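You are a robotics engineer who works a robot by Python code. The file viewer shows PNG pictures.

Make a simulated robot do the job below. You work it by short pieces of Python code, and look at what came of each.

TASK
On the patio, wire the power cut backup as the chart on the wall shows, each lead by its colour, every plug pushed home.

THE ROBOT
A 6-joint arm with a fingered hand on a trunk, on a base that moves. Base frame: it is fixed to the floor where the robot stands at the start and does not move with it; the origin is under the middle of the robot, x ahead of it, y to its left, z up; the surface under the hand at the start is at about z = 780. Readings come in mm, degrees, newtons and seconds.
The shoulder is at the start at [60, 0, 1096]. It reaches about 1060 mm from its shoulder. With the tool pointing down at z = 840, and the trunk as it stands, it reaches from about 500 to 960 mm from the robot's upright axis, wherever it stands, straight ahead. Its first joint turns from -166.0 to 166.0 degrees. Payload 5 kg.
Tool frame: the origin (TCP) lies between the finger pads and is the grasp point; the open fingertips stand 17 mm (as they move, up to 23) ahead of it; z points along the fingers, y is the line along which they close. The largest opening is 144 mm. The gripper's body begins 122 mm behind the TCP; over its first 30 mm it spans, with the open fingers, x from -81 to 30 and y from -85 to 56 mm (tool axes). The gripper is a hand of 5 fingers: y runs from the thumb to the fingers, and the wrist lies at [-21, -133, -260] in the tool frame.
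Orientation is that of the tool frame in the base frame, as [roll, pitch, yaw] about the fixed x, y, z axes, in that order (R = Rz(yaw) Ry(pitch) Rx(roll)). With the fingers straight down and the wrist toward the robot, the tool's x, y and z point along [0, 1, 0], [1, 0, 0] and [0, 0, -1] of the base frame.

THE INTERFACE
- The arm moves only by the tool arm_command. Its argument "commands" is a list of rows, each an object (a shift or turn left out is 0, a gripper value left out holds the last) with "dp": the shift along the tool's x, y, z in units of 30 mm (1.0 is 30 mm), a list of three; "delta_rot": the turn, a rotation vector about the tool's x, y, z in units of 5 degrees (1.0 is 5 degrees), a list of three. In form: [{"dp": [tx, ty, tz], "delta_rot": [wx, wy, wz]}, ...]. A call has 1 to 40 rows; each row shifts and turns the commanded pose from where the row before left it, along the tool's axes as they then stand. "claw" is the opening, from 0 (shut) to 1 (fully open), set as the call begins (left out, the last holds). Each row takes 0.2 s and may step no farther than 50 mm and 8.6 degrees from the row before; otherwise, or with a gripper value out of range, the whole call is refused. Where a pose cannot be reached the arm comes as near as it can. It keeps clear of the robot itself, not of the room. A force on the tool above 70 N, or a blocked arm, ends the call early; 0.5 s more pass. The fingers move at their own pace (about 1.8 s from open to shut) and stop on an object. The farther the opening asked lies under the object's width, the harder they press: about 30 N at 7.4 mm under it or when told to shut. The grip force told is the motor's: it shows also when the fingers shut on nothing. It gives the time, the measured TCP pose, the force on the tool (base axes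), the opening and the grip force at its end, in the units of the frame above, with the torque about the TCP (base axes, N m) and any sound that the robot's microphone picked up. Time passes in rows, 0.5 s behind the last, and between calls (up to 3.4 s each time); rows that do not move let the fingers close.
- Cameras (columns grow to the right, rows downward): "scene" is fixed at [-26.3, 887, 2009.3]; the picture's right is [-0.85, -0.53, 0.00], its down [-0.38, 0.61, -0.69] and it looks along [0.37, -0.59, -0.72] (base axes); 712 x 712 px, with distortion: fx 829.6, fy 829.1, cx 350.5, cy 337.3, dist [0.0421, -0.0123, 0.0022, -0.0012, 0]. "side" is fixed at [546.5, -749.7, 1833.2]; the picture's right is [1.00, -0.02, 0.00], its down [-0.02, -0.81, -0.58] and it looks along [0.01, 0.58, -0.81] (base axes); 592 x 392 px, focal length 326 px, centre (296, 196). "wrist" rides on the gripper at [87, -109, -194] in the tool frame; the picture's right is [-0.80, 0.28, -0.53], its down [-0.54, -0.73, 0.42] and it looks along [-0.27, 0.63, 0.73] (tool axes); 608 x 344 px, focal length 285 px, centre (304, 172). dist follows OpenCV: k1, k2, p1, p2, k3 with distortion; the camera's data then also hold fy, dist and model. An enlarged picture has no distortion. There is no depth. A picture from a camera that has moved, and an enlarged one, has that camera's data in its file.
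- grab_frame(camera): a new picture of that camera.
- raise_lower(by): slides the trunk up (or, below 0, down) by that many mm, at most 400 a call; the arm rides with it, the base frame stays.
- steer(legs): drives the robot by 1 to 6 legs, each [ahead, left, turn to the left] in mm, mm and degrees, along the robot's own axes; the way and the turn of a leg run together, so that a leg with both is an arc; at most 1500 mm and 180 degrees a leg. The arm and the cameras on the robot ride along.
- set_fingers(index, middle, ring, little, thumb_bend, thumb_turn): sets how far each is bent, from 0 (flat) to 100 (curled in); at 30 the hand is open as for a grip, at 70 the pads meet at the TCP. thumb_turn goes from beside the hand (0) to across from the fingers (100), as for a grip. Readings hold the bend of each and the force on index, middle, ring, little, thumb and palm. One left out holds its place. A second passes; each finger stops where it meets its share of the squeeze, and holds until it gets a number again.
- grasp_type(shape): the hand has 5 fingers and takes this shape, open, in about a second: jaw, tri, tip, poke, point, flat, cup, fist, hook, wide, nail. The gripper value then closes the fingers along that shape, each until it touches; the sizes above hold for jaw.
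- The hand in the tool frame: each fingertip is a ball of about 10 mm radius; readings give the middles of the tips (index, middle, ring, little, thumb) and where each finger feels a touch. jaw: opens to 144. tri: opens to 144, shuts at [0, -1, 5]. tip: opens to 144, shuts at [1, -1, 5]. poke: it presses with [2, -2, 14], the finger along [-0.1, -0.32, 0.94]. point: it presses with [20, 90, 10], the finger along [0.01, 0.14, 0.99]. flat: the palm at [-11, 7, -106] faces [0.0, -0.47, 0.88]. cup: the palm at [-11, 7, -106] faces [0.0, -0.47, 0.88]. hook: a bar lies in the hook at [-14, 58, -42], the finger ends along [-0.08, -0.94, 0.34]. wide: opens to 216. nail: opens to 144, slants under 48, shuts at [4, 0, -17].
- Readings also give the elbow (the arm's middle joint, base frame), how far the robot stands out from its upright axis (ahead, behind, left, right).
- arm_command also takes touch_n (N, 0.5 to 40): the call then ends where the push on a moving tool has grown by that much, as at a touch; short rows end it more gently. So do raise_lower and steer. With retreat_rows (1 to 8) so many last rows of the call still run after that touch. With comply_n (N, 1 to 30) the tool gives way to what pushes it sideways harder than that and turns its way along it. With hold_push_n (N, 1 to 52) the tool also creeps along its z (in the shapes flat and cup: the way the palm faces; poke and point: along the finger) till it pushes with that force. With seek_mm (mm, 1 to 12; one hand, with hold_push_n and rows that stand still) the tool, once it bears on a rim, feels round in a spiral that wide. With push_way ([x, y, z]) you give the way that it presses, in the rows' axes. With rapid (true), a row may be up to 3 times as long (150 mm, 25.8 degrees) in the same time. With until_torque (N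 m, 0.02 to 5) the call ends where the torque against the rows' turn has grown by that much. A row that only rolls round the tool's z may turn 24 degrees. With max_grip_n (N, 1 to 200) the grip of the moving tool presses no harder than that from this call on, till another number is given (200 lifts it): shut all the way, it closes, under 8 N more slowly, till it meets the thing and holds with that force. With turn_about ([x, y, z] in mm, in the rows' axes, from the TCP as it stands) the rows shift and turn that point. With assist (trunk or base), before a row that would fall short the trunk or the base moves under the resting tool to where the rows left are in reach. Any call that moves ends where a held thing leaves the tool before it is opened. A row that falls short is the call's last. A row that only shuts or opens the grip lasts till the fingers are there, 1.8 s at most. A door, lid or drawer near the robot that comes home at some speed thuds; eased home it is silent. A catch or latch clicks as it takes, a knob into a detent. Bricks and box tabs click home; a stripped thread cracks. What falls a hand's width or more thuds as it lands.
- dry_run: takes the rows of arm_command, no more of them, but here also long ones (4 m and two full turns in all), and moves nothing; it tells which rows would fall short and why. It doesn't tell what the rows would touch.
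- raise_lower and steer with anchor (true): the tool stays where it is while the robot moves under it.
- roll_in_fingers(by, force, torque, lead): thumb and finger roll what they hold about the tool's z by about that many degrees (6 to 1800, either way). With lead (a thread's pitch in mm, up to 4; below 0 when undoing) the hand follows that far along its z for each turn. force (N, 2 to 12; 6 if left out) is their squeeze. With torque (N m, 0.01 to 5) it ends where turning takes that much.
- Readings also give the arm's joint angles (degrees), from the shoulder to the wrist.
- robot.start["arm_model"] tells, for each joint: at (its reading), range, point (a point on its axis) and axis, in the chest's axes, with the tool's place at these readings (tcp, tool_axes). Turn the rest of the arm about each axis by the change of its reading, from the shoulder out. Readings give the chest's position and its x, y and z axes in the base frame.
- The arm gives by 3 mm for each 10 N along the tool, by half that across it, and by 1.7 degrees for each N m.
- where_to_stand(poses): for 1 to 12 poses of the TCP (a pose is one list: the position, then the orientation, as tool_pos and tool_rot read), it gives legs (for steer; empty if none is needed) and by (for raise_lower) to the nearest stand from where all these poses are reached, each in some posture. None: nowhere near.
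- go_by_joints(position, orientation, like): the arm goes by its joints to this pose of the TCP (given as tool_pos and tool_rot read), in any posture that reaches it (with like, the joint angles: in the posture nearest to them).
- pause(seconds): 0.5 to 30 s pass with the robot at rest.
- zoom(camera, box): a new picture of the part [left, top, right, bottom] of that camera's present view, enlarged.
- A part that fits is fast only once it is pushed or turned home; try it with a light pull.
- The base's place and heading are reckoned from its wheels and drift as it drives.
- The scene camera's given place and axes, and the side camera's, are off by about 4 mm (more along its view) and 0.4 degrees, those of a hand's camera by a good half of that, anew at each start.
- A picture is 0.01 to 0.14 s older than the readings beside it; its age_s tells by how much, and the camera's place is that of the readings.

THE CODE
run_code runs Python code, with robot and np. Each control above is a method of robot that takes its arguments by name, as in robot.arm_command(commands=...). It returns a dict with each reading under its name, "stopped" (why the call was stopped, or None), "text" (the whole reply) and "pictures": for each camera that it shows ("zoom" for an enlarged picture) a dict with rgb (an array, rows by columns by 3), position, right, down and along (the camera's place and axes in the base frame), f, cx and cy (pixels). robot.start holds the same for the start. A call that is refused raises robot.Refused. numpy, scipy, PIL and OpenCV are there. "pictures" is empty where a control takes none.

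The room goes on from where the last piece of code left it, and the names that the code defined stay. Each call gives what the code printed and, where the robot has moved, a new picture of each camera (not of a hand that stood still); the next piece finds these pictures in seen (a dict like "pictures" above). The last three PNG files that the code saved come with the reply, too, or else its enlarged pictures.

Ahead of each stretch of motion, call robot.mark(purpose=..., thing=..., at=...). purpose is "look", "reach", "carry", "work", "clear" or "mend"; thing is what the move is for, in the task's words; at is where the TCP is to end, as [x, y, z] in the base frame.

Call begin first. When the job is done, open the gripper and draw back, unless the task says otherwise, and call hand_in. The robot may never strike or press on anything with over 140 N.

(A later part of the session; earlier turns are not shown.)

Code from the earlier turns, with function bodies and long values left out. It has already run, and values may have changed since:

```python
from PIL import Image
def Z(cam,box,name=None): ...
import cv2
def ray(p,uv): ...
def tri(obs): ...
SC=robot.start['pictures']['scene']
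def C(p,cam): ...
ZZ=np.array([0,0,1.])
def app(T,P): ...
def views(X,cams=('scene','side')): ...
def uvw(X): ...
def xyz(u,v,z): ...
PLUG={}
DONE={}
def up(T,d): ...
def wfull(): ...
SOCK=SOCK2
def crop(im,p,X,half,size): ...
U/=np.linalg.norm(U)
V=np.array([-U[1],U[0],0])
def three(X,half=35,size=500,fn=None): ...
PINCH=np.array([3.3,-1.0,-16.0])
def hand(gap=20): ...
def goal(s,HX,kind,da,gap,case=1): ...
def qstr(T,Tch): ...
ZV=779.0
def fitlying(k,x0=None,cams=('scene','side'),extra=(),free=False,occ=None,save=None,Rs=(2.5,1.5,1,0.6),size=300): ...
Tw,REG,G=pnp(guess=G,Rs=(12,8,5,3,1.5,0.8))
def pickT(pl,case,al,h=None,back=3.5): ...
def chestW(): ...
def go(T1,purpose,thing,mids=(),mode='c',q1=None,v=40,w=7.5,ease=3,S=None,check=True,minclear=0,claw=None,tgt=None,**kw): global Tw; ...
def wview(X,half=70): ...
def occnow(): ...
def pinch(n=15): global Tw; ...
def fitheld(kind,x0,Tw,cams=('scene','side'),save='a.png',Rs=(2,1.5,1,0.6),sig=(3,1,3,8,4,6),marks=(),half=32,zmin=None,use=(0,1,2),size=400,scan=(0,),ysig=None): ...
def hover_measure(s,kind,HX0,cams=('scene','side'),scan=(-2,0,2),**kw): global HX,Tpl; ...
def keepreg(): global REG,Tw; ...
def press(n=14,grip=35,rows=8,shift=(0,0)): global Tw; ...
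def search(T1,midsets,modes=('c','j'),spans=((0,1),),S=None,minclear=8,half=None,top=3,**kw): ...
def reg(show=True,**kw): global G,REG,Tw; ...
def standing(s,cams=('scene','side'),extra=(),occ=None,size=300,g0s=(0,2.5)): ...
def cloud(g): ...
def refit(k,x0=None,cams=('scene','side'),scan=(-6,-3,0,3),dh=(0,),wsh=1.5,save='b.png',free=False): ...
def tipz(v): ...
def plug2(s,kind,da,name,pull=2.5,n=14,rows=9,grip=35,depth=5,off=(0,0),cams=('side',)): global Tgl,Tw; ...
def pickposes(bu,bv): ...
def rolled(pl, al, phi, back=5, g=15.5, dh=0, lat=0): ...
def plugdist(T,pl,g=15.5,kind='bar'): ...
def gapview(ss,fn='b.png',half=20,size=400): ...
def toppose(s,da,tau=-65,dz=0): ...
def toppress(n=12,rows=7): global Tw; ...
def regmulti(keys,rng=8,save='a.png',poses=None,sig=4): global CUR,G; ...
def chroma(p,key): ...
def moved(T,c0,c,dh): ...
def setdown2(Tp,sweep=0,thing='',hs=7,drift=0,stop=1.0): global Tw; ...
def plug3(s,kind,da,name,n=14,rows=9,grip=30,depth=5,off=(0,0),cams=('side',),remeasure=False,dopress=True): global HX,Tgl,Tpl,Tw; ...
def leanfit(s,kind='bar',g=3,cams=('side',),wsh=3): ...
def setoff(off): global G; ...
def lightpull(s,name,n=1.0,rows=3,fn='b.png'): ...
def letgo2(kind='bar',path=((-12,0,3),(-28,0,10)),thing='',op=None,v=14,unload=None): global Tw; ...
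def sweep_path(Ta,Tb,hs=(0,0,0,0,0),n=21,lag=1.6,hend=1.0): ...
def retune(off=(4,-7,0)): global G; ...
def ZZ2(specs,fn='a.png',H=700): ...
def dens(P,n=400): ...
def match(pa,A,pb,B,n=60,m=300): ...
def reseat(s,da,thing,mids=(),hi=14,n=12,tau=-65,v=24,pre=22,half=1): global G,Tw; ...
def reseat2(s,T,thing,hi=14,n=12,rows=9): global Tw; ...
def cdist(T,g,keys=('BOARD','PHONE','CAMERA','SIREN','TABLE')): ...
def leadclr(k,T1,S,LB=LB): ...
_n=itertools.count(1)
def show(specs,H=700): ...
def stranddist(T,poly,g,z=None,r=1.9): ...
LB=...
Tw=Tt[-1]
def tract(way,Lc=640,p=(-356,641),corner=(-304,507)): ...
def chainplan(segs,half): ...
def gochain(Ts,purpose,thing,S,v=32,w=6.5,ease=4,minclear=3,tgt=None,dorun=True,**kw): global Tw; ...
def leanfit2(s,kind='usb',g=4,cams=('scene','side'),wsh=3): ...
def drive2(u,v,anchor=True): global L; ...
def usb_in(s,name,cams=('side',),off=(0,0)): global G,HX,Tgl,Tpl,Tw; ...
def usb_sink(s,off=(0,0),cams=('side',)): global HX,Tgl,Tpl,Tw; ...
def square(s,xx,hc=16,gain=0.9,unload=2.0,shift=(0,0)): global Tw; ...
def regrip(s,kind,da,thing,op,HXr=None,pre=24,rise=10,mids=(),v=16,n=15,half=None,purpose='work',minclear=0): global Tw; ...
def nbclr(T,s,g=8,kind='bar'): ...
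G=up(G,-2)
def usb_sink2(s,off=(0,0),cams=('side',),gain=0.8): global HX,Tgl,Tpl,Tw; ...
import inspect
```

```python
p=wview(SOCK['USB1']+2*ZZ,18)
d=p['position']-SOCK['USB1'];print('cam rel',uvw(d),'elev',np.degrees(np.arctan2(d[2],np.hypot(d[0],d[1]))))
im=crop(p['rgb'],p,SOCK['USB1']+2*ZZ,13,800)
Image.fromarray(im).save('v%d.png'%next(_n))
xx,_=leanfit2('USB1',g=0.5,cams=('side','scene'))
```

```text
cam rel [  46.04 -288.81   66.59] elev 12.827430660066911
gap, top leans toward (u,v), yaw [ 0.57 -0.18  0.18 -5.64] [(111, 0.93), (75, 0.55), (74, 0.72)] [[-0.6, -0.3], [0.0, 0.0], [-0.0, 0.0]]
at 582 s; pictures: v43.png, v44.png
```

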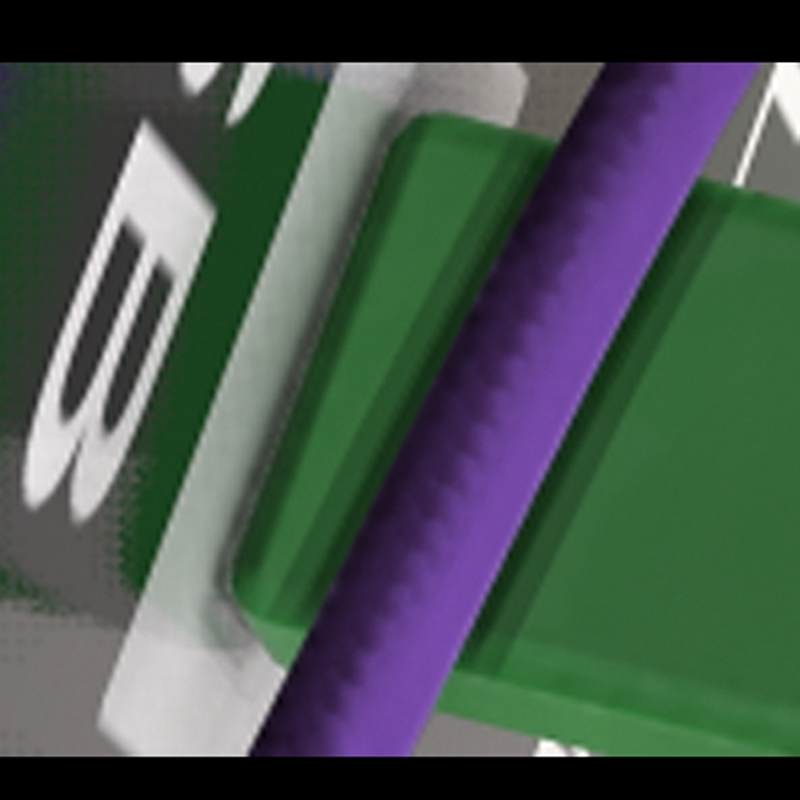

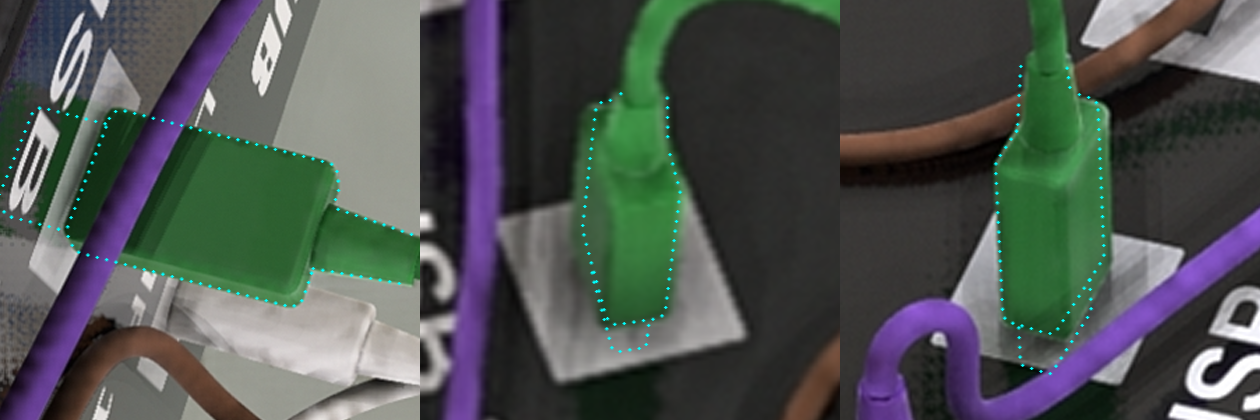

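```python
ps=views(SOCK['USB2']+20*ZZ,('scene','side'))
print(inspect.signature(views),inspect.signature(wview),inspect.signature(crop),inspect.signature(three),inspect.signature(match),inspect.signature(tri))
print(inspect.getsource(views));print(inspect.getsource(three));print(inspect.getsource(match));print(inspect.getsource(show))
show([('scene',(190,230,370,410)),('side',(270,170,370,270))],H=850)
```

```text
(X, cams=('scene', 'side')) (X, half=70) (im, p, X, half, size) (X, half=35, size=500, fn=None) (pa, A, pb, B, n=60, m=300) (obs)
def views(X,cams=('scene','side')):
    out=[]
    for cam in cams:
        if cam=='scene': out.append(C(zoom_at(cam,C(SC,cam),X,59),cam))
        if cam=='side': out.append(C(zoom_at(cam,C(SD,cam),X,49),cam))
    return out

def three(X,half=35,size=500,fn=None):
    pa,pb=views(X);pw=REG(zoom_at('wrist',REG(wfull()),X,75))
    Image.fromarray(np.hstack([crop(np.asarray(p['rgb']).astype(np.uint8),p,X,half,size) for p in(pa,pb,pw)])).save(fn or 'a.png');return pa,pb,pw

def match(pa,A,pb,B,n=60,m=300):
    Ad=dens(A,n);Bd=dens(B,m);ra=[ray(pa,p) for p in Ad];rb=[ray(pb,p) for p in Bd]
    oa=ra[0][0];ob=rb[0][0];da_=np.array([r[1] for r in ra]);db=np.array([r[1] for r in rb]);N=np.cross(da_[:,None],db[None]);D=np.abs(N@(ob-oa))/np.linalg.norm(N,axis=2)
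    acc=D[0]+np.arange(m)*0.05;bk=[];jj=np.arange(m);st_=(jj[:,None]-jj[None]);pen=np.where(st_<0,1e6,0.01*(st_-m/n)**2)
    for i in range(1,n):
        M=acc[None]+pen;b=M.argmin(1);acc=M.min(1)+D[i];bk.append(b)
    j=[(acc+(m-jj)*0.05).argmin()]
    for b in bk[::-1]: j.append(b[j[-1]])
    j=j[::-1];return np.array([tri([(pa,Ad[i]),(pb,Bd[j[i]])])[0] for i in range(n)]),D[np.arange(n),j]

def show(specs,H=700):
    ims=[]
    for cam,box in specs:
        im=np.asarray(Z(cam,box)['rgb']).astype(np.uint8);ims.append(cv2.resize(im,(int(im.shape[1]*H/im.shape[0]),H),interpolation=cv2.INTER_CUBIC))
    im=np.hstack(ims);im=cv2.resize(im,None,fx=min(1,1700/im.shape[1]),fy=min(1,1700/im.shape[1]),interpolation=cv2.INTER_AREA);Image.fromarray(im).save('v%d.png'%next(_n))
at 582 s; pictures: v45.png
```

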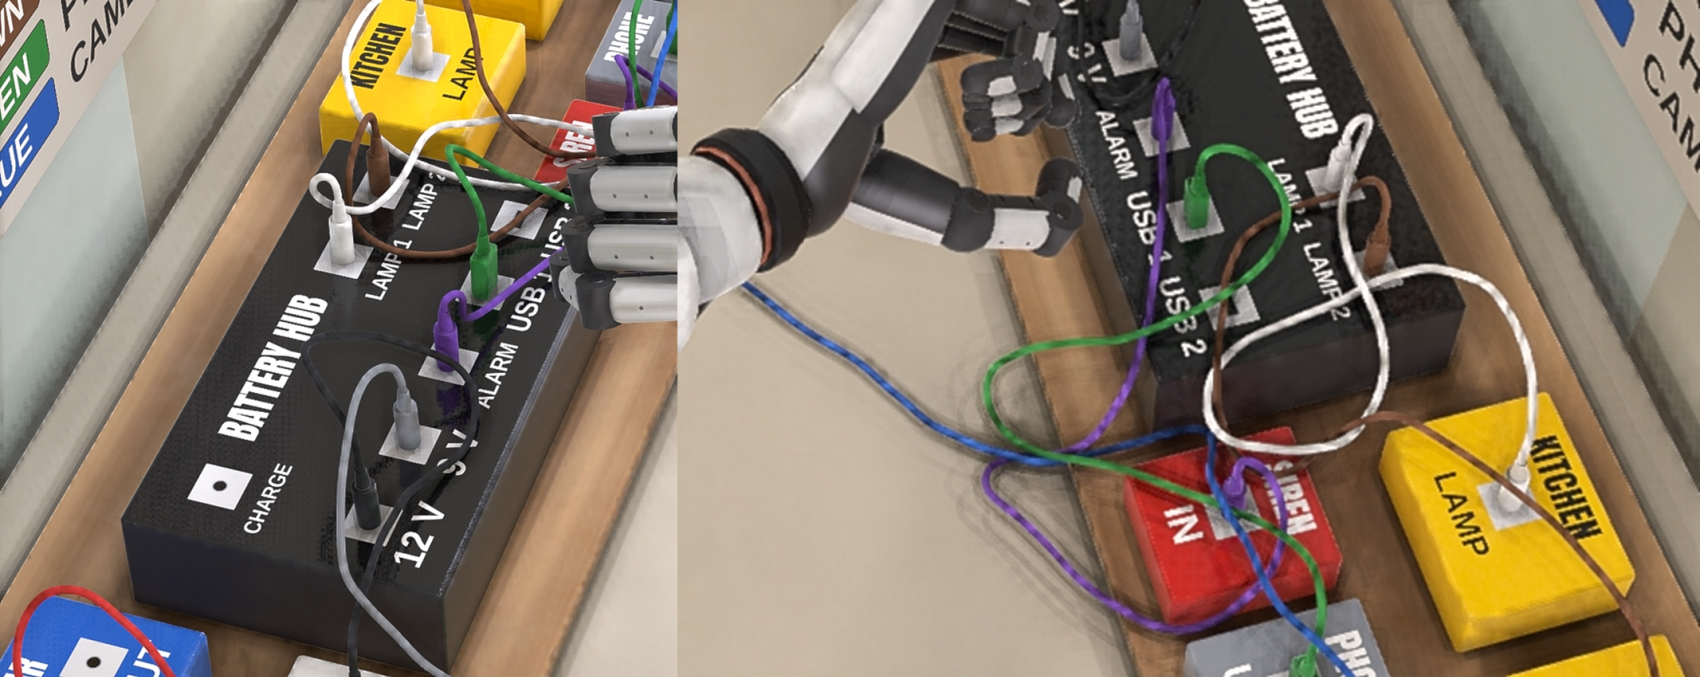

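```python
X=SOCK['USB2']+25*ZZ
pa,pb=views(X)
print(pa['rgb'].shape,pb['rgb'].shape)
def gridim(p,step=50):
    im=np.ascontiguousarray(np.asarray(p['rgb']).astype(np.uint8)).copy()
    for x in range(0,im.shape[1],step):
        cv2.line(im,(x,0),(x,6),(255,255,0),1);cv2.putText(im,str(x),(x+1,16),0,0.35,(255,255,0),1)
    for y in range(0,im.shape[0],step):
        cv2.line(im,(0,y),(6,y),(255,255,0),1);cv2.putText(im,str(y),(8,y+4),0,0.35,(255,255,0),1)
    return im
Image.fromarray(gridim(pa)).save('v%d.png'%next(_n));Image.fromarray(gridim(pb)).save('v%d.png'%next(_n))
pw=REG(wfull());Image.fromarray(cv2.resize(np.asarray(pw['rgb']).astype(np.uint8),None,fx=2,fy=2,interpolation=cv2.INTER_CUBIC)).save('v%d.png'%next(_n))
```

```text
(712, 712, 3) (392, 592, 3)
at 582 s; pictures: v46.png, v47.png, v48.png
```

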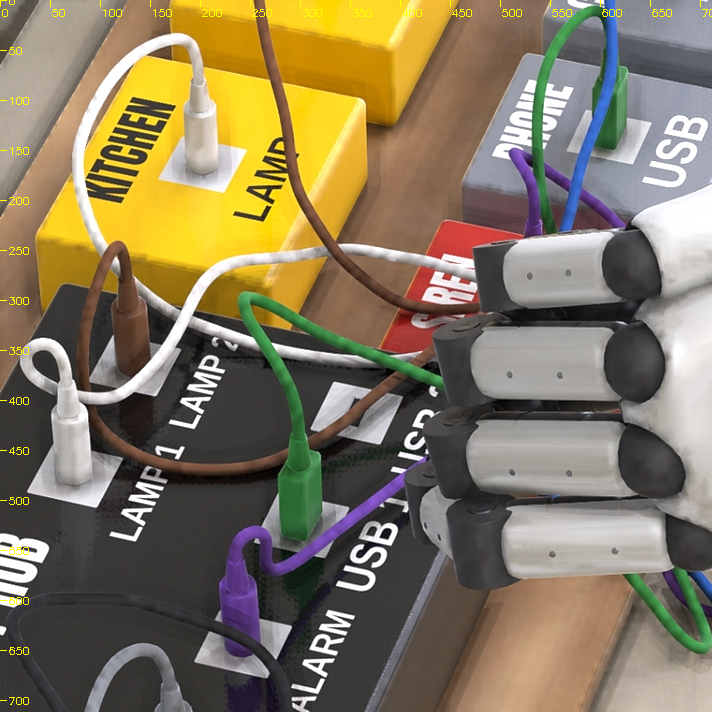

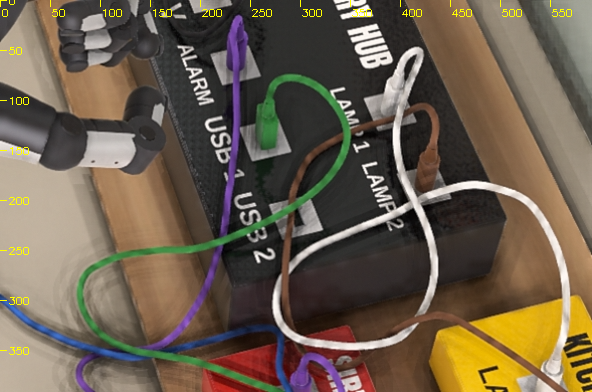

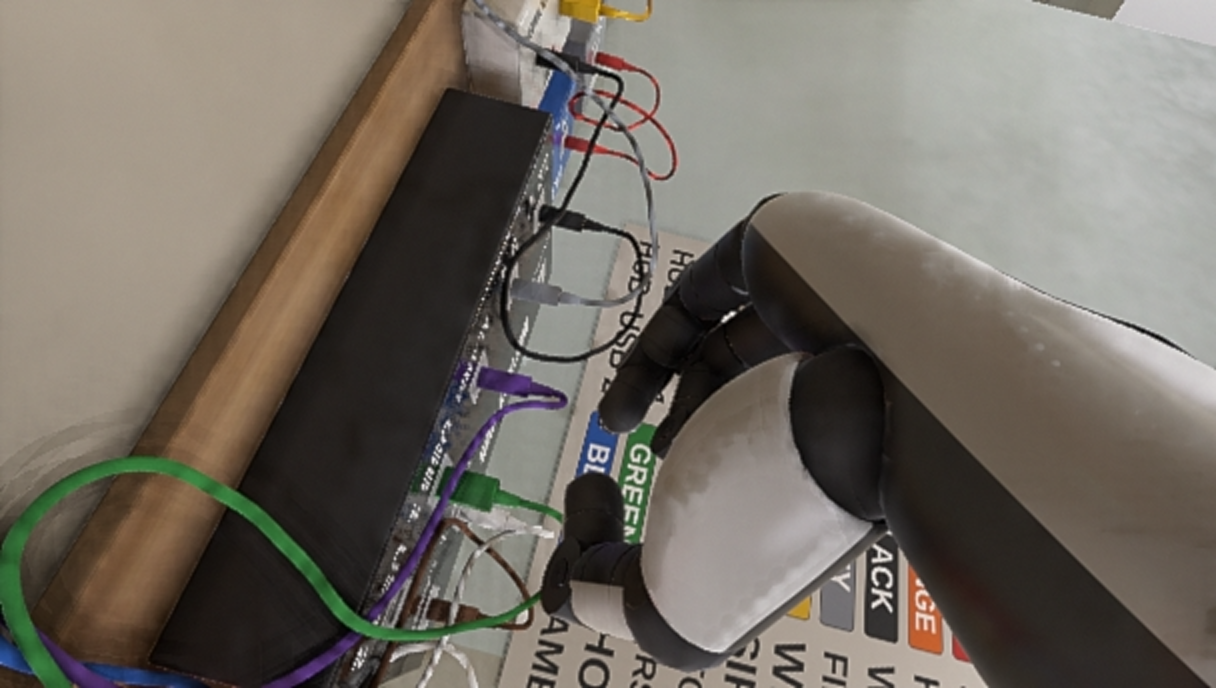

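```python
brA=[(128,275),(125,250),(117,245),(103,262),(88,310),(83,370),(90,415),(110,442),(150,463),(200,470),(250,467),(300,452),(350,420),(400,380),(435,350)]
brB=[(432,145),(433,120),(426,107),(412,108),(385,122),(350,132),(320,148),(300,175),(290,215),(286,260),(286,300),(295,330)]
grA=[(298,432),(293,400),(275,360),(252,325),(244,303),(252,298),(275,305),(320,332),(380,360),(440,383)]
grB=[(269,100),(275,84),(292,77),(320,88),(342,120),(345,150),(325,185),(290,208),(245,232),(200,246)]
whA=[(66,380),(60,355),(45,342),(28,350),(28,370),(55,392),(100,399),(150,380),(180,335),(205,285),(235,263),(300,254),(360,249),(420,258),(470,270)]
whB=[(398,80),(408,58),(418,50),(417,65),(402,110),(398,150),(410,190),(428,230),(434,270),(420,320),(390,341),(340,346),(295,336)]
np.set_printoptions(suppress=True,precision=0,linewidth=200)
STR={}
for nm,A,B in(('br',brA,brB),('gr',grA,grB),('wh',whA,whB)):
    P,D=match(pa,np.array(A,float),pb,np.array(B,float),n=30);STR[nm]=P
    print(nm);print(np.array([np.r_[uvw(p_),d_] for p_,d_ in zip(P,D)]).T)
np.set_printoptions(precision=2)
print(uvw(SOCK['USB2']),uvw(SOCK['USB1']))
```

```text
br
[[309. 308. 302. 296. 291. 286. 281. 277. 273. 270. 267. 266. 265. 264. 264. 264. 265. 268. 271. 274. 279. 285. 291. 298. 305. 312. 320. 327. 335. 343.]
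 [689. 689. 691. 693. 694. 694. 694. 693. 693. 691. 689. 685. 679. 672. 665. 658. 651. 644. 638. 632. 626. 621. 617. 613. 609. 605. 602. 599. 595. 592.]
 [897. 908. 914. 910. 905. 900. 895. 889. 883. 877. 871. 865. 861. 859. 858. 858. 858. 858. 858. 857. 857. 857. 857. 858. 858. 859. 859. 860. 860. 860.]
 [  0.   0.   1.   1.   0.   0.   0.   0.   0.   0.   0.   0.   0.   0.   0.   0.   0.   0.   0.   0.   0.   0.   0.   0.   0.   0.   0.   0.   0.   0.]]
gr
[[254. 253. 254. 254. 255. 256. 258. 260. 263. 266. 271. 280. 292. 301. 306. 309. 310. 311. 313. 314. 314. 315. 315. 316. 316. 316. 317. 318. 318. 319.]
 [610. 610. 611. 612. 613. 615. 618. 621. 624. 628. 632. 637. 640. 639. 637. 634. 631. 628. 624. 621. 617. 614. 610. 606. 602. 598. 594. 590. 586. 582.]
 [897. 902. 907. 912. 915. 919. 921. 923. 924. 925. 925. 921. 914. 907. 901. 897. 894. 890. 887. 884. 882. 881. 879. 878. 876. 875. 873. 872. 870. 869.]
 [  0.   0.   0.   0.   0.   0.   0.   0.   0.   0.   0.   1.   0.   0.   0.   0.   0.   0.   0.   0.   0.   0.   0.   0.   0.   0.   0.   0.   0.   0.]]
wh
[[255. 256. 255. 252. 252. 256. 260. 266. 274. 282. 292. 305. 317. 329. 340. 345. 352. 362. 372. 380. 386. 392. 395. 398. 399. 399. 398. 397. 395. 392.]
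 [691. 692. 696. 702. 702. 701. 696. 691. 687. 683. 680. 680. 680. 681. 681. 679. 677. 675. 672. 667. 662. 656. 650. 643. 635. 628. 620. 612. 604. 595.]
 [896. 905. 911. 910. 901. 891. 884. 879. 872. 868. 864. 859. 856. 855. 854. 860. 862. 860. 856. 852. 849. 847. 847. 847. 848. 849. 850. 851. 852. 854.]
 [  0.   0.   0.   1.   0.   0.   0.   0.   0.   0.   0.   1.   1.   2.   1.   0.   0.   0.   0.   0.   0.   0.   0.   0.   0.   0.   0.   0.   0.   0.]]
[310.21 609.87 855.72] [253.26 609.87 855.72]
at 582 s; pictures: none, as the robot has not moved
```

```python
CUR='bl'
o_,d_=ray(C(SC,'scene'),np.array([432.5,418.0]))
# plug centre from the picture v41: zoom box (330,280,560,470) at 677/190 px scale
px=np.array([330+299/677*230*(677/677),280+405/677*190])
p=Z('scene',(380,340,500,460));print(p['rgb'].shape)
Image.fromarray(gridim(p)).save('v%d.png'%next(_n));pz=C(p,'scene')
print(PLUG['bl2'],LB)
```

```text
(712, 712, 3)
[370.56 -55.79 783.63 123.82] {'hubL': array([[-60, 490, 780],
       [330, 650, 950]]), 'left': array([[-250,  510,  780],
       [ -20,  620,  905]]), 'red': array([[-220,  650,  780],
       [ -40,  760,  930]])}
at 582 s; pictures: v49.png
```

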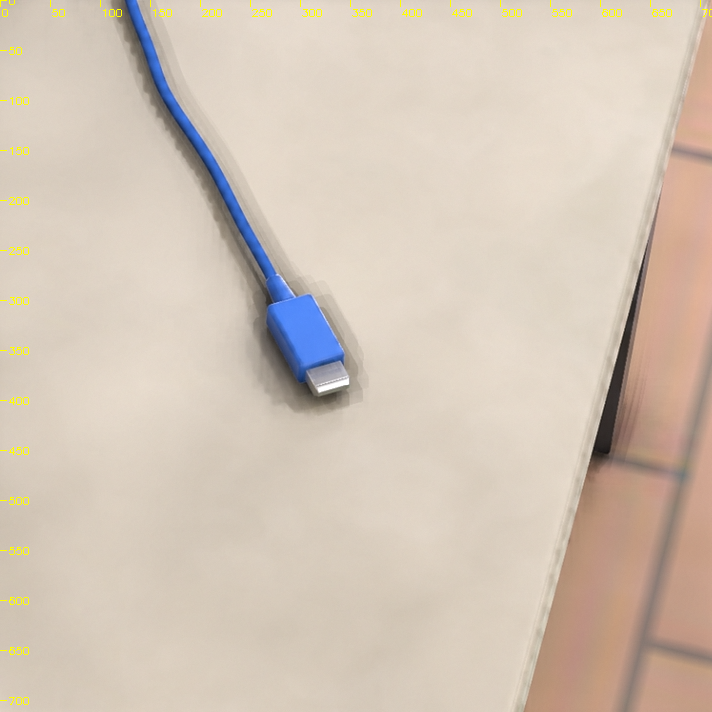

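```python
def onz(p,px,z):
    o,d=ray(p,np.array(px,float));return o+d*(z-o[2])/d[2]
a=onz(pz,(290,300),ZV+7.6);b=onz(pz,(325,362),ZV+7.6);c=(a+b)/2;hd=np.degrees(np.arctan2(*(b-a)[[1,0]]))
print(c,uvw(c),hd,np.linalg.norm(b-a))
xx,im=fitlying('bl2',[c[0],c[1],0,hd],cams=('scene',),occ=occnow(),size=500,save='v%d.png'%next(_n))
PLUG['bl2']=xx[:4].copy();pl=PLUG['bl2']
for phi in (0,-5):
    Tp=rolled(pl,26,phi,back=5.5,g=22,lat=-1);print(phi,qstr(up(Tp,0),chestW()),'|',qstr(up(Tp,20),chestW()))
```

```text
[377.66 -61.18 786.6 ] [154.19 350.14 786.6 ] 142.197930364075 27.58725713773535
bl2 [378.91 -61.73 782.81 141.62   0.34   0.  ] uv [155.04 351.21 782.81] ang -143 [(130, 0.87)]
0 [-11, 40, 111, 64, 49, -111] / [-11, 40, 111, -90, -49, 95] self70 arm167 | [-11, 37, 112, 62, 50, -108] / [-11, 37, 112, -92, -50, 98] self68 arm187
-5 [-10, 40, 113, 71, 52, -121] / [-10, 40, 113, -82, -52, 86] self70 arm155 | [-10, 37, 114, 69, 53, -118] / [-10, 37, 114, -84, -53, 89] self68 arm175
at 582 s; pictures: v50.png
```

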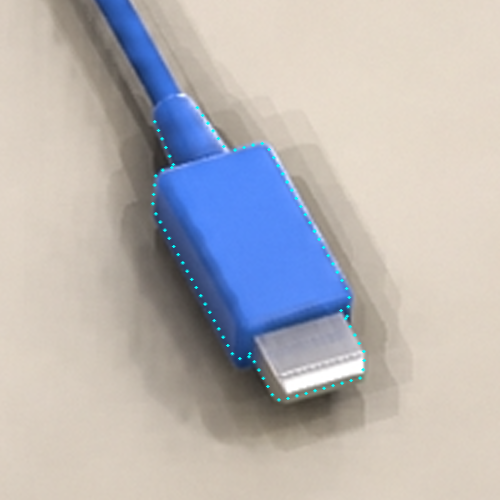

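```python
Tp=rolled(pl,26,-5,back=5.5,g=22,lat=-1);Th=up(Tp,22)
print(uvw(app(Tw,PINCH)),uvw(app(Th,PINCH)))
LB2={'hubtop':np.array([[50,590,780],[330,700,946]]),'front':np.array([[280,470,780],[420,600,880]]),'left':np.array([[-250,510,780],[60,620,925]])}
k=search(Th,[[],[xyz(205,470,915)],[xyz(190,430,890)]],modes=('j',),S=hand(21),minclear=8,lift=(0,0,0),pre=(0,0,15),half=-1)
leadclr(k,Th,hand(21),LB2)
```

```text
[239.72 537.05 927.95] [160.03 353.73 813.74]
437 mids 1 j  {'ok': True, 'q': [-10, 37, 114, -84, -53, 90], 'marg': 27, 'jump': 3, 'clear': (28.2, 'TABLE', (1, -54, -33)), 'arm': 184, 'selfc': 67, 'rot': 97, 'jt': 219, 'mid': (57.0, 'TABLE')}
439 mids 2 j  {'ok': True, 'q': [-10, 37, 114, -84, -53, 90], 'marg': 25, 'jump': 3, 'clear': (28.2, 'TABLE', (1, -54, -33)), 'arm': 184, 'selfc': 67, 'rot': 97, 'jt': 221, 'mid': (59.6, 'TABLE')}
448 mids 0 j  {'ok': True, 'q': [-10, 37, 114, -84, -53, 90], 'marg': 22, 'jump': 3, 'clear': (28.2, 'TABLE', (1, -54, -33)), 'arm': 183, 'selfc': 67, 'rot': 97, 'jt': 230, 'mid': (57.3, 'TABLE')}
239,537,927 ψ91 τ-64 e5 | 225,510,925 ψ91 τ-56 e11 | 211,484,918 ψ87 τ-44 e18 | 196,450,907 ψ78 τ-25 e23 | 182,413,887 ψ67 τ-4 e22 | 167,374,859 ψ57 τ14 e14 | 160,355,835 ψ52 τ24 e6 | 160,353,813 ψ51 τ26 e5
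hubtop [37, 47, 57, 66, 76, 85, 89, 90, 92, 96, 102, 111, 120, 126, 128, 130, 132, 132, 131, 131]
front [34, 32, 30, 26, 24, 22, 25, 32, 43, 57, 66, 60, 59, 62, 63, 61, 55, 48, 44, 42]
left [98, 94, 91, 90, 90, 91, 92, 94, 95, 97, 98, 100, 102, 105, 108, 110, 111, 112, 111, 111]
at 582 s; pictures: none, as the robot has not moved
```

```python
ok=go(Th,'reach','blue lead, free plug',S=hand(21),minclear=8,v=34,w=7,ease=4,tgt=Tp,claw=21,**k)
keepreg();reg(rng=10);regmulti(['bl2'],rng=8,save='v%d.png'%next(_n))
xx=refit('bl2',cams=('scene',),scan=(-2,0,2),save='v%d.png'%next(_n))
```

```text
18 {'ok': True, 'q': [-10, 37, 114, -84, -53, 90], 'marg': 27, 'jump': 2, 'clear': (28.2, 'TABLE', (1, -54, -33)), 'arm': 179, 'selfc': 67, 'rot': 97, 'jt': 219, 'mid': (59.1, 'TABLE')}
t586.4 pinch[374.2 -65.9 816.9] psi/tau[52.2 26.4] F[-1.1, 0.6, -0.8] Tq[0.01, -0.01, 0.0] gap21.4 grip0.1 ff[0.0, 0.1, 0.1, 0.0, 0.0] tips[[4.3, 21.3, -16.2], [2.4, -21.3, -18.1]] q[-10  38 114 -83 -53  89] err[-8.5  0.1  3.1] [0.2 0.2 0.6]  {"joints allow a turn about the tool's z of": [40.0, -220.0]}
pnp [ 0.04  0.99  4.5  -0.09  0.08 -0.02] sd [0.16 0.1  0.09] SOL_IN:0.6 SOL_OUT:0.8 12V:0.7 W_LINK:0.8 W_POW:0.7 CHARGE:1.0 USB1:0.7 F_POW:0.8 F_LINK:0.8 
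bl2 [0.8 1.2] [(98, 0.87)]; 
regmulti [ 0.45 -1.31 -0.46 -0.   -0.    0.  ] res [0. 0.] offset [ 9.87 -1.46 -0.9 ]
bl2 [378.83 -61.66 782.8  141.82  -0.    -0.  ] uv [154.95 351.15 782.8 ] ang -143 [(127, 0.87), (97, 0.87)] [[-0.0, 0.0], [0.1, 0.1]]
at 586 s; pictures: scene, wrist, side, v51.png, v52.png
```

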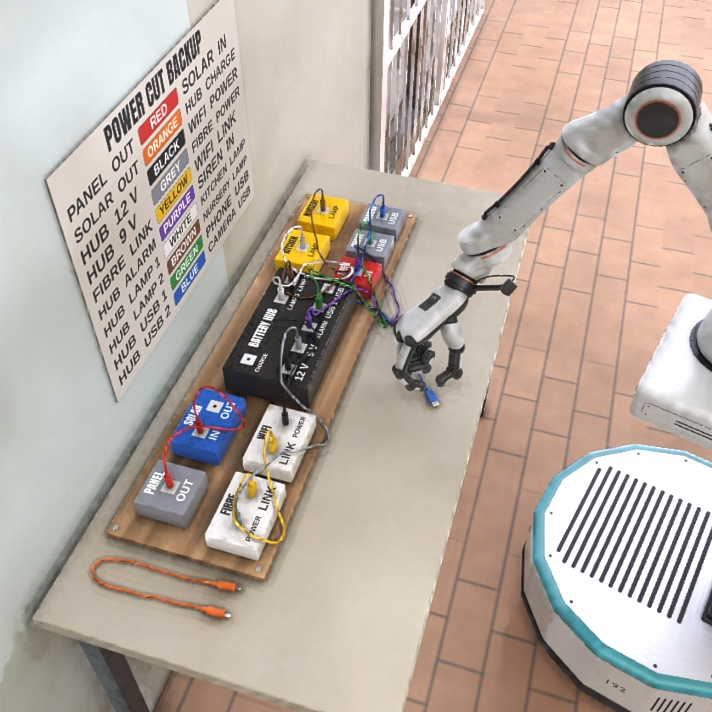

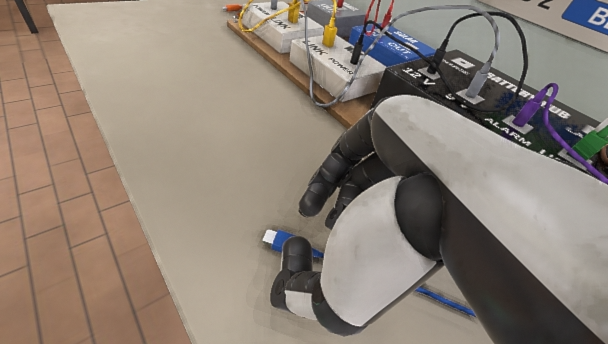

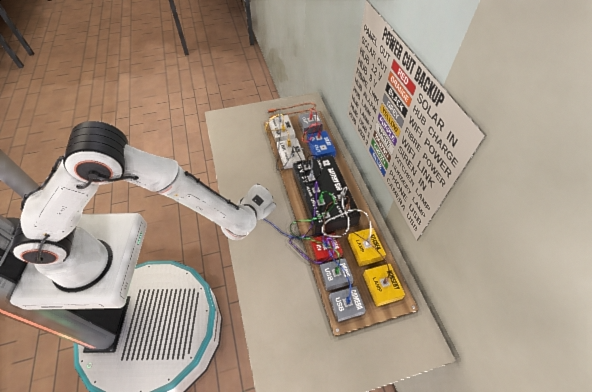

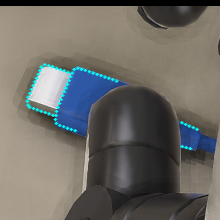

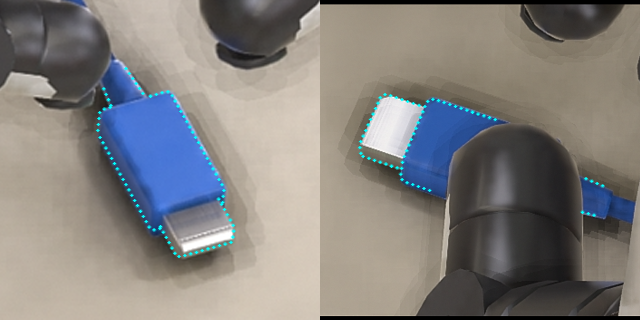

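```python
PLUG['bl2']=xx[:4].copy();pl=PLUG['bl2']
Tp=rolled(pl,26,-5,back=5.5,g=22,lat=-1)
print(plugdist(Tp,pl,21.4,'usb'), plugdist(up(Tp,4),pl,21.4,'usb'))
dz=setdown2(Tp,0,'blue lead, free plug',hs=6,stop=0.8)
```

```text
4.4 4.4
set: F [1.0, 0.2, 0.1] None 
down: dz -0.5 [0.1, -0.3, 2.7] [None, None, None, None, [-3.9, -24.8, -8.2]] (True, False)
at 588 s; pictures: scene, wrist, side
```

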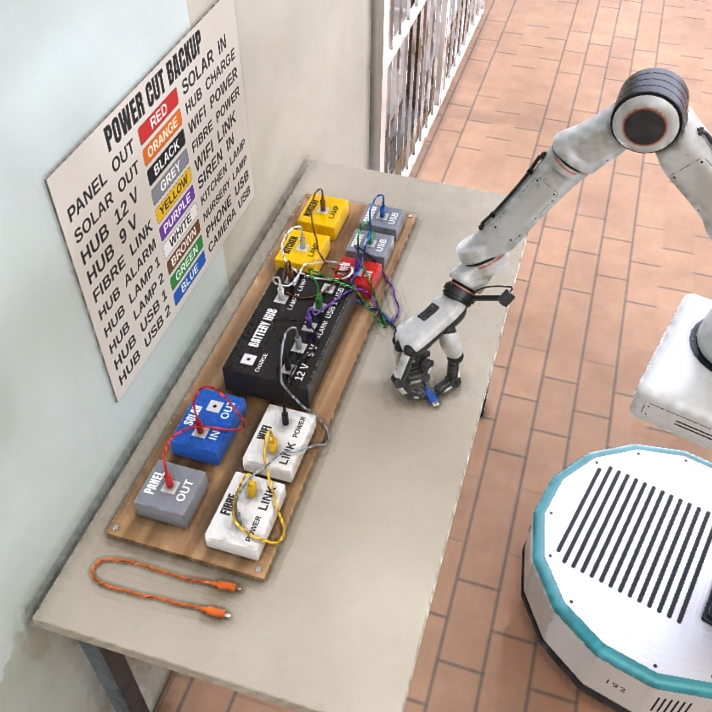

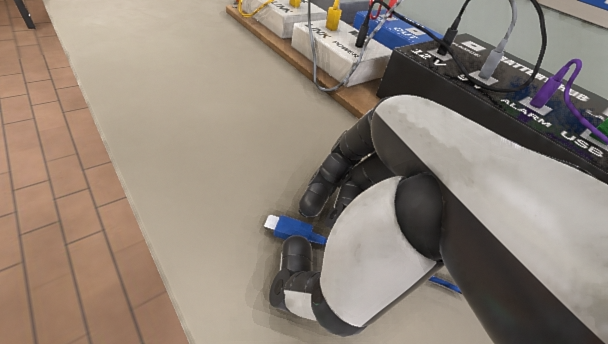

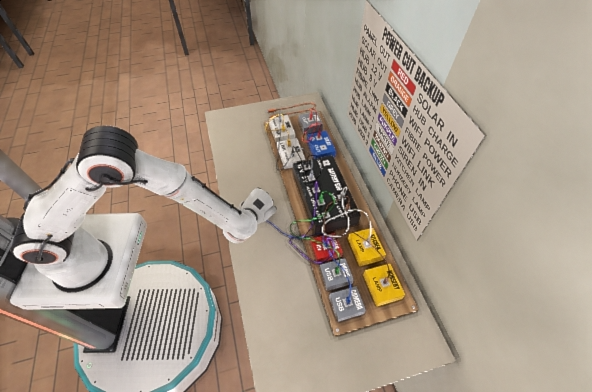

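```python
pinch(18)
HXp=np.array([3.8,-0.8,-5,24,-2,-6])
HX,Tpl=fitheld('usb',HXp,Tw,half=30,size=420,cams=('scene',),scan=(-2,0,2),save='v%d.png'%next(_n))
print(HX)
Tg=goal(s='USB2',HX=HX,kind='usb',da=0,gap=-9);print(nbclr(Tg,'USB2',kind='usb'));print(qstr(Tg,chestW()))
```

```text
t590.6 pinch[375.4 -64.  791.8] psi/tau[52.2 26.2] F[-1.7, -0.9, 5.7] Tq[-0.11, 0.02, 0.0] gap10.3 grip18.2 ff[15.4, 0.0, 0.0, 0.0, 16.8] tips[[4.8, 14.0, -15.6], [4.1, -18.2, -17.6]] q[-10  41 113 -81 -52  86] err[-8.6  1.3  0.5] [ 0.  -0.1  0.6]  {'mean force': [-0.67, -0.4, 3.04], 'touch': [[0.5, 7.3, -10.3], None, None, None, [-0.9, -10.4, -7.8]], "joints allow a turn about the tool's z of": [50.0, -210.0]}
held [ 5.21 -0.96 -7.14 24.43 -1.2  -0.23] back 5.4 [(120, 0.9), (95, 0.72)] [[-0.0, 0.0], [-0.3, -0.2]]
[ 5.21 -0.96 -7.14 24.43 -1.2  -0.23]
-2.3
[-1, 49, 94, 92, 63, 126] / [-1, 49, 94, -54, -63, -20] self143 arm163
at 591 s; pictures: scene, wrist, side, v53.png
```

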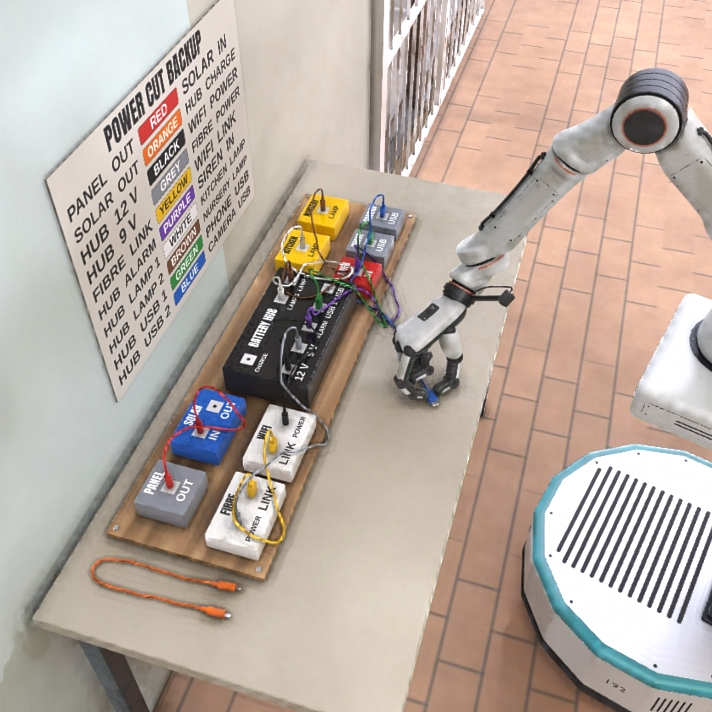

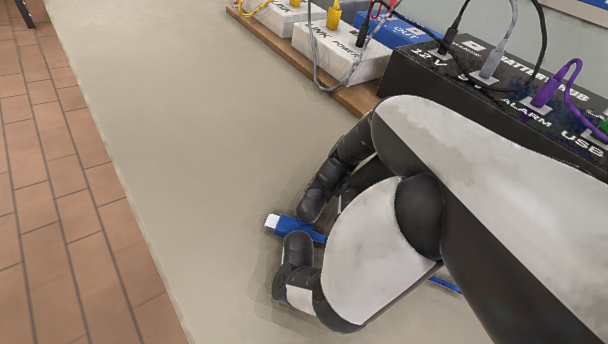

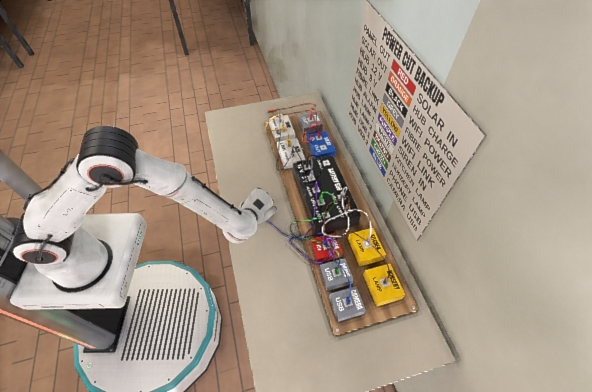

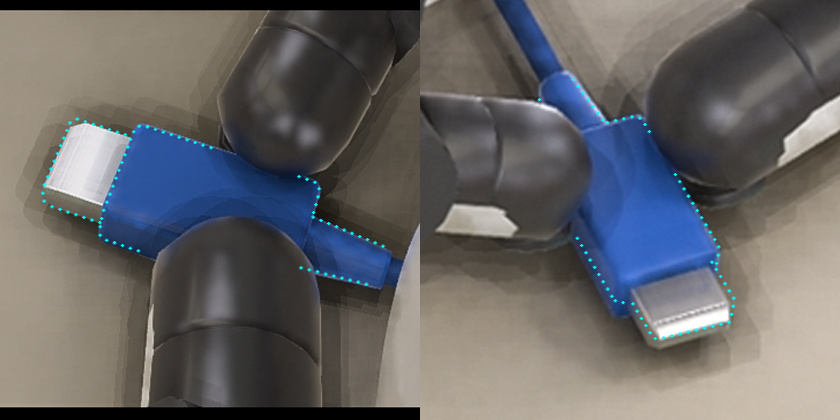

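```python
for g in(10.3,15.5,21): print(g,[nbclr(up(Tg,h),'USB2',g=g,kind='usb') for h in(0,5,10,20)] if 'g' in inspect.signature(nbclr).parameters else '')
show([('scene',(300,220,420,340)),('side',(275,195,375,295))],H=850)
```

```text
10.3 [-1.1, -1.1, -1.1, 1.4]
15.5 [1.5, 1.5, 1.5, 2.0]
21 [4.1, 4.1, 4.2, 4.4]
at 591 s; pictures: v54.png
```

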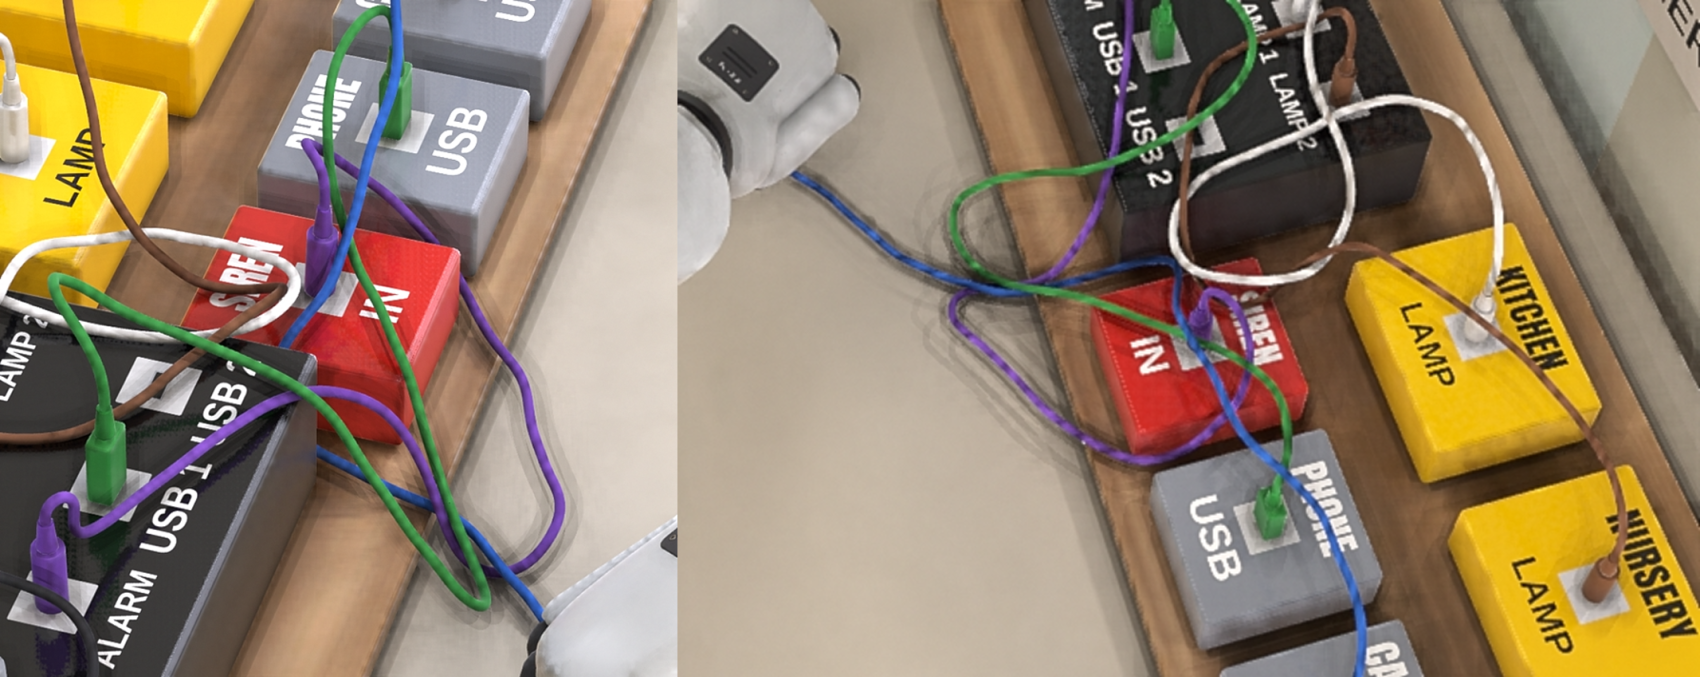

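```python
print([[nbclr(up(Tg,h*ZZ+du*U+dv*V),'USB1',g=10.3,kind='usb') for h in(0,10,20,30,40)] for du,dv in((0,0),(-5,0),(-5,10),(0,10),(0,-12),(-8,10))])
for off in((0,0,30),(-6,8,30),(-6,8,20),(-6,8,12),(0,11,1),(0,0,1),(0,-12,1),(0,0,-9)):
    T=up(goal('USB2',HX,'usb',0,0),off[0]*U+off[1]*V+off[2]*ZZ)
    P=uvw(app(T,cloud(10.3)))
    print(off,[stranddist(T,STR[n_],10.3) for n_ in('gr','br')],'lowest',(P[:,2].min()-855.7).round(1))
Tg19=up(goal('USB2',HX,'usb',0,36),-6*U+6*V)
k=search(Tg19,[[],[xyz(200,440,900)],[xyz(220,470,930)],[xyz(200,420,890),xyz(270,540,945)]],modes=('j',),S=hand(10),minclear=-3,lift=(0,0,25),pre=(0,0,20),half=-1)
leadclr(k,Tg19,hand(10),LB2)
```

```text
[[1.4, 3.5, 6.6, 11.5, 20.1], [-1.2, 0.7, 4.4, 10.0, 19.1], [-3.8, -3.7, -1.0, 8.5, 18.4], [-1.0, -0.4, 0.7, 9.6, 19.2], [10.5, 12.6, 16.4, 20.2, 26.0], [-3.8, -3.7, -1.6, 8.2, 18.2]]
(0, 0, 30) [99, 99] lowest 44.7
(-6, 8, 30) [99, 99] lowest 44.7
(-6, 8, 20) [99, 99] lowest 34.7
(-6, 8, 12) [99, 99] lowest 26.7
(0, 11, 1) [99, 99] lowest 15.7
(0, 0, 1) [99, 99] lowest 15.7
(0, -12, 1) [99, 99] lowest 15.7
(0, 0, -9) [99, 99] lowest 5.7
420 mids 0 j  {'ok': True, 'q': [-2, 44, 95, -57, -60, -16], 'marg': 32, 'jump': 3, 'clear': (6.2, 'TABLE', (1, -49, -33)), 'arm': 155, 'selfc': 69, 'rot': 101, 'jt': 194, 'mid': (35.6, 'relief USB1')}
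428 mids 3 j  {'ok': True, 'q': [-2, 44, 95, -57, -60, -16], 'marg': 32, 'jump': 3, 'clear': (6.2, 'TABLE', (1, -49, -33)), 'arm': 155, 'selfc': 69, 'rot': 101, 'jt': 202, 'mid': (40.6, 'TABLE')}
429 mids 1 j  {'ok': True, 'q': [-2, 44, 95, -57, -60, -16], 'marg': 32, 'jump': 3, 'clear': (6.2, 'TABLE', (1, -49, -33)), 'arm': 155, 'selfc': 69, 'rot': 102, 'jt': 201, 'mid': (38.9, 'relief USB1')}
158,354,791 ψ51 τ26 e5 | 158,354,817 ψ51 τ25 e5 | 172,377,844 ψ59 τ15 e12 | 207,439,877 ψ73 τ-6 e19 | 245,506,904 ψ87 τ-30 e19 | 284,573,928 ψ99 τ-52 e11 | 303,606,939 ψ103 τ-63 e3 | 304,608,919 ψ104 τ-65 e1
hubtop [131, 131, 131, 131, 128, 122, 114, 105, 87, 68, 53, 43, 36, 21, 2, -13, -19, -18, -21, -29]
front [40, 40, 41, 45, 49, 55, 51, 37, 36, 26, -1, 5, 15, 25, 33, 40, 46, 48, 45, 34]
left [113, 113, 113, 114, 113, 110, 107, 105, 104, 107, 114, 123, 135, 146, 155, 163, 169, 172, 172, 171]
at 591 s; pictures: none, as the robot has not moved
```

```python
def at(du,dv,dz,s='USB2',HX_=None): return up(goal(s,HX if HX_ is None else HX_,'usb',0,0),du*U+dv*V+dz*ZZ)
print([nbclr(at(*o),'USB1',g=10.3,kind='usb') for o in((-8,-15,26),(-8,-15,8),(2,-8,7),(6,5,6),(6,5,0.8),(2,-4,0.8),(-2,-14,0.8),(0,0,3.5))])
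Th=at(-8,-15,24)
k=search(Th,[[xyz(190,410,880),xyz(265,525,935)],[xyz(210,450,915)]],modes=('j',),S=hand(10),minclear=-3,lift=(0,0,25),pre=(0,0,20),half=-1)
leadclr(k,Th,hand(10),LB2)
ok=go(Th,'carry','blue plug to HUB USB 2',S=hand(10),minclear=-3,v=30,w=6.5,ease=4,tgt=at(0,0,-9),**k)
G=up(G,-2);keepreg();reg(rng=10)
HXp=HX.copy();HXp[:3]=[4.5,-0.9,-6]
e=hover_measure('USB2','usb',HXp,save='v%d.png'%next(_n))
show([('scene',(280,250,380,350)),('side',(290,195,360,265))],H=700)
```

```text
[23.8, 16.2, 12.5, 7.0, 6.3, 7.5, 13.5, 4.3]
432 mids 0 j  {'ok': True, 'q': [-2, 43, 99, -54, -62, -19], 'marg': 32, 'jump': 3, 'clear': (6.2, 'TABLE', (1, -49, -33)), 'arm': 155, 'selfc': 69, 'rot': 102, 'jt': 204, 'mid': (46.9, 'TABLE')}
436 mids 1 j  {'ok': True, 'q': [-2, 43, 99, -54, -62, -19], 'marg': 31, 'jump': 3, 'clear': (6.2, 'TABLE', (1, -49, -33)), 'arm': 155, 'selfc': 69, 'rot': 102, 'jt': 208, 'mid': (45.2, 'TABLE')}
158,354,791 ψ51 τ26 e5 | 159,355,825 ψ53 τ24 e6 | 176,387,862 ψ60 τ12 e14 | 203,431,895 ψ75 τ-9 e20 | 234,477,922 ψ88 τ-31 e19 | 267,528,934 ψ99 τ-50 e11 | 296,577,931 ψ103 τ-62 e4 | 302,587,907 ψ104 τ-65 e1
hubtop [131, 131, 131, 130, 125, 118, 114, 104, 94, 85, 80, 78, 75, 62, 46, 27, 9, -4, -8, -8]
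front [40, 40, 43, 49, 56, 57, 48, 48, 55, 42, 26, 22, 30, 36, 38, 39, 40, 39, 35, 24]
left [113, 113, 114, 113, 111, 108, 106, 106, 108, 112, 117, 123, 129, 136, 142, 150, 160, 167, 169, 168]
21 {'ok': True, 'q': [-2, 43, 99, -54, -62, -19], 'marg': 32, 'jump': 2, 'clear': (6.2, 'TABLE', (1, -49, -33)), 'arm': 155, 'selfc': 69, 'rot': 102, 'jt': 204, 'mid': (44.1, 'TABLE')}
t595.2 pinch[ 638. -142.  907.] psi/tau[105.  -65.4] F[-0.1, 0.3, -0.5] Tq[-0.02, 0.0, 0.02] gap8.5 grip8.0 ff[7.1, 0.1, 0.0, 0.1, 7.2] tips[[3.7, 13.6, -14.9], [4.0, -16.8, -17.9]] q[ -2  43  99 -54 -62 -20] err[-6.8  3.  -0.9] [-0.2  0.1  0.6]  {'touch': [[-0.1, 6.3, -8.8], None, None, None, [-2.1, -9.1, -6.7]], "joints allow a turn about the tool's z of": [250.0, -80.0]}
pnp [ 0.1  -1.27 -2.39 -0.04  0.11 -0.16] sd [0.22 0.14 0.05] PANEL:0.8 12V:0.8 W_POW:0.7 CHARGE:0.7 9V:0.6 ALARM:0.8 USB1:0.6 USB2:0.5 LAMP1:0.7 LAMP2:0.7 W_LINK:0.3 
pnp [-0.18 -0.1   0.02  0.   -0.01 -0.02] sd [0.21 0.14 0.05] PANEL:0.8 12V:0.8 W_POW:0.7 CHARGE:0.7 9V:0.5 ALARM:0.8 USB1:0.6 USB2:0.5 LAMP1:0.7 LAMP2:0.7 W_LINK:0.3 
held [  3.91   0.18  -3.12  25.05  -0.57 -11.4 ] back 6.0 [(118, 0.74), (30, 0.27), (49, 0.73)] [[-0.0, -0.0], [0.0, -0.0], [0.1, -0.1]]
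tip-socket (u,v,z) [ -9.59 -11.12  19.53] lean(u,v) deg [-0.4  0.5] yaw 11.3
at 595 s; pictures: scene, wrist, side, v55.png, v56.png
```

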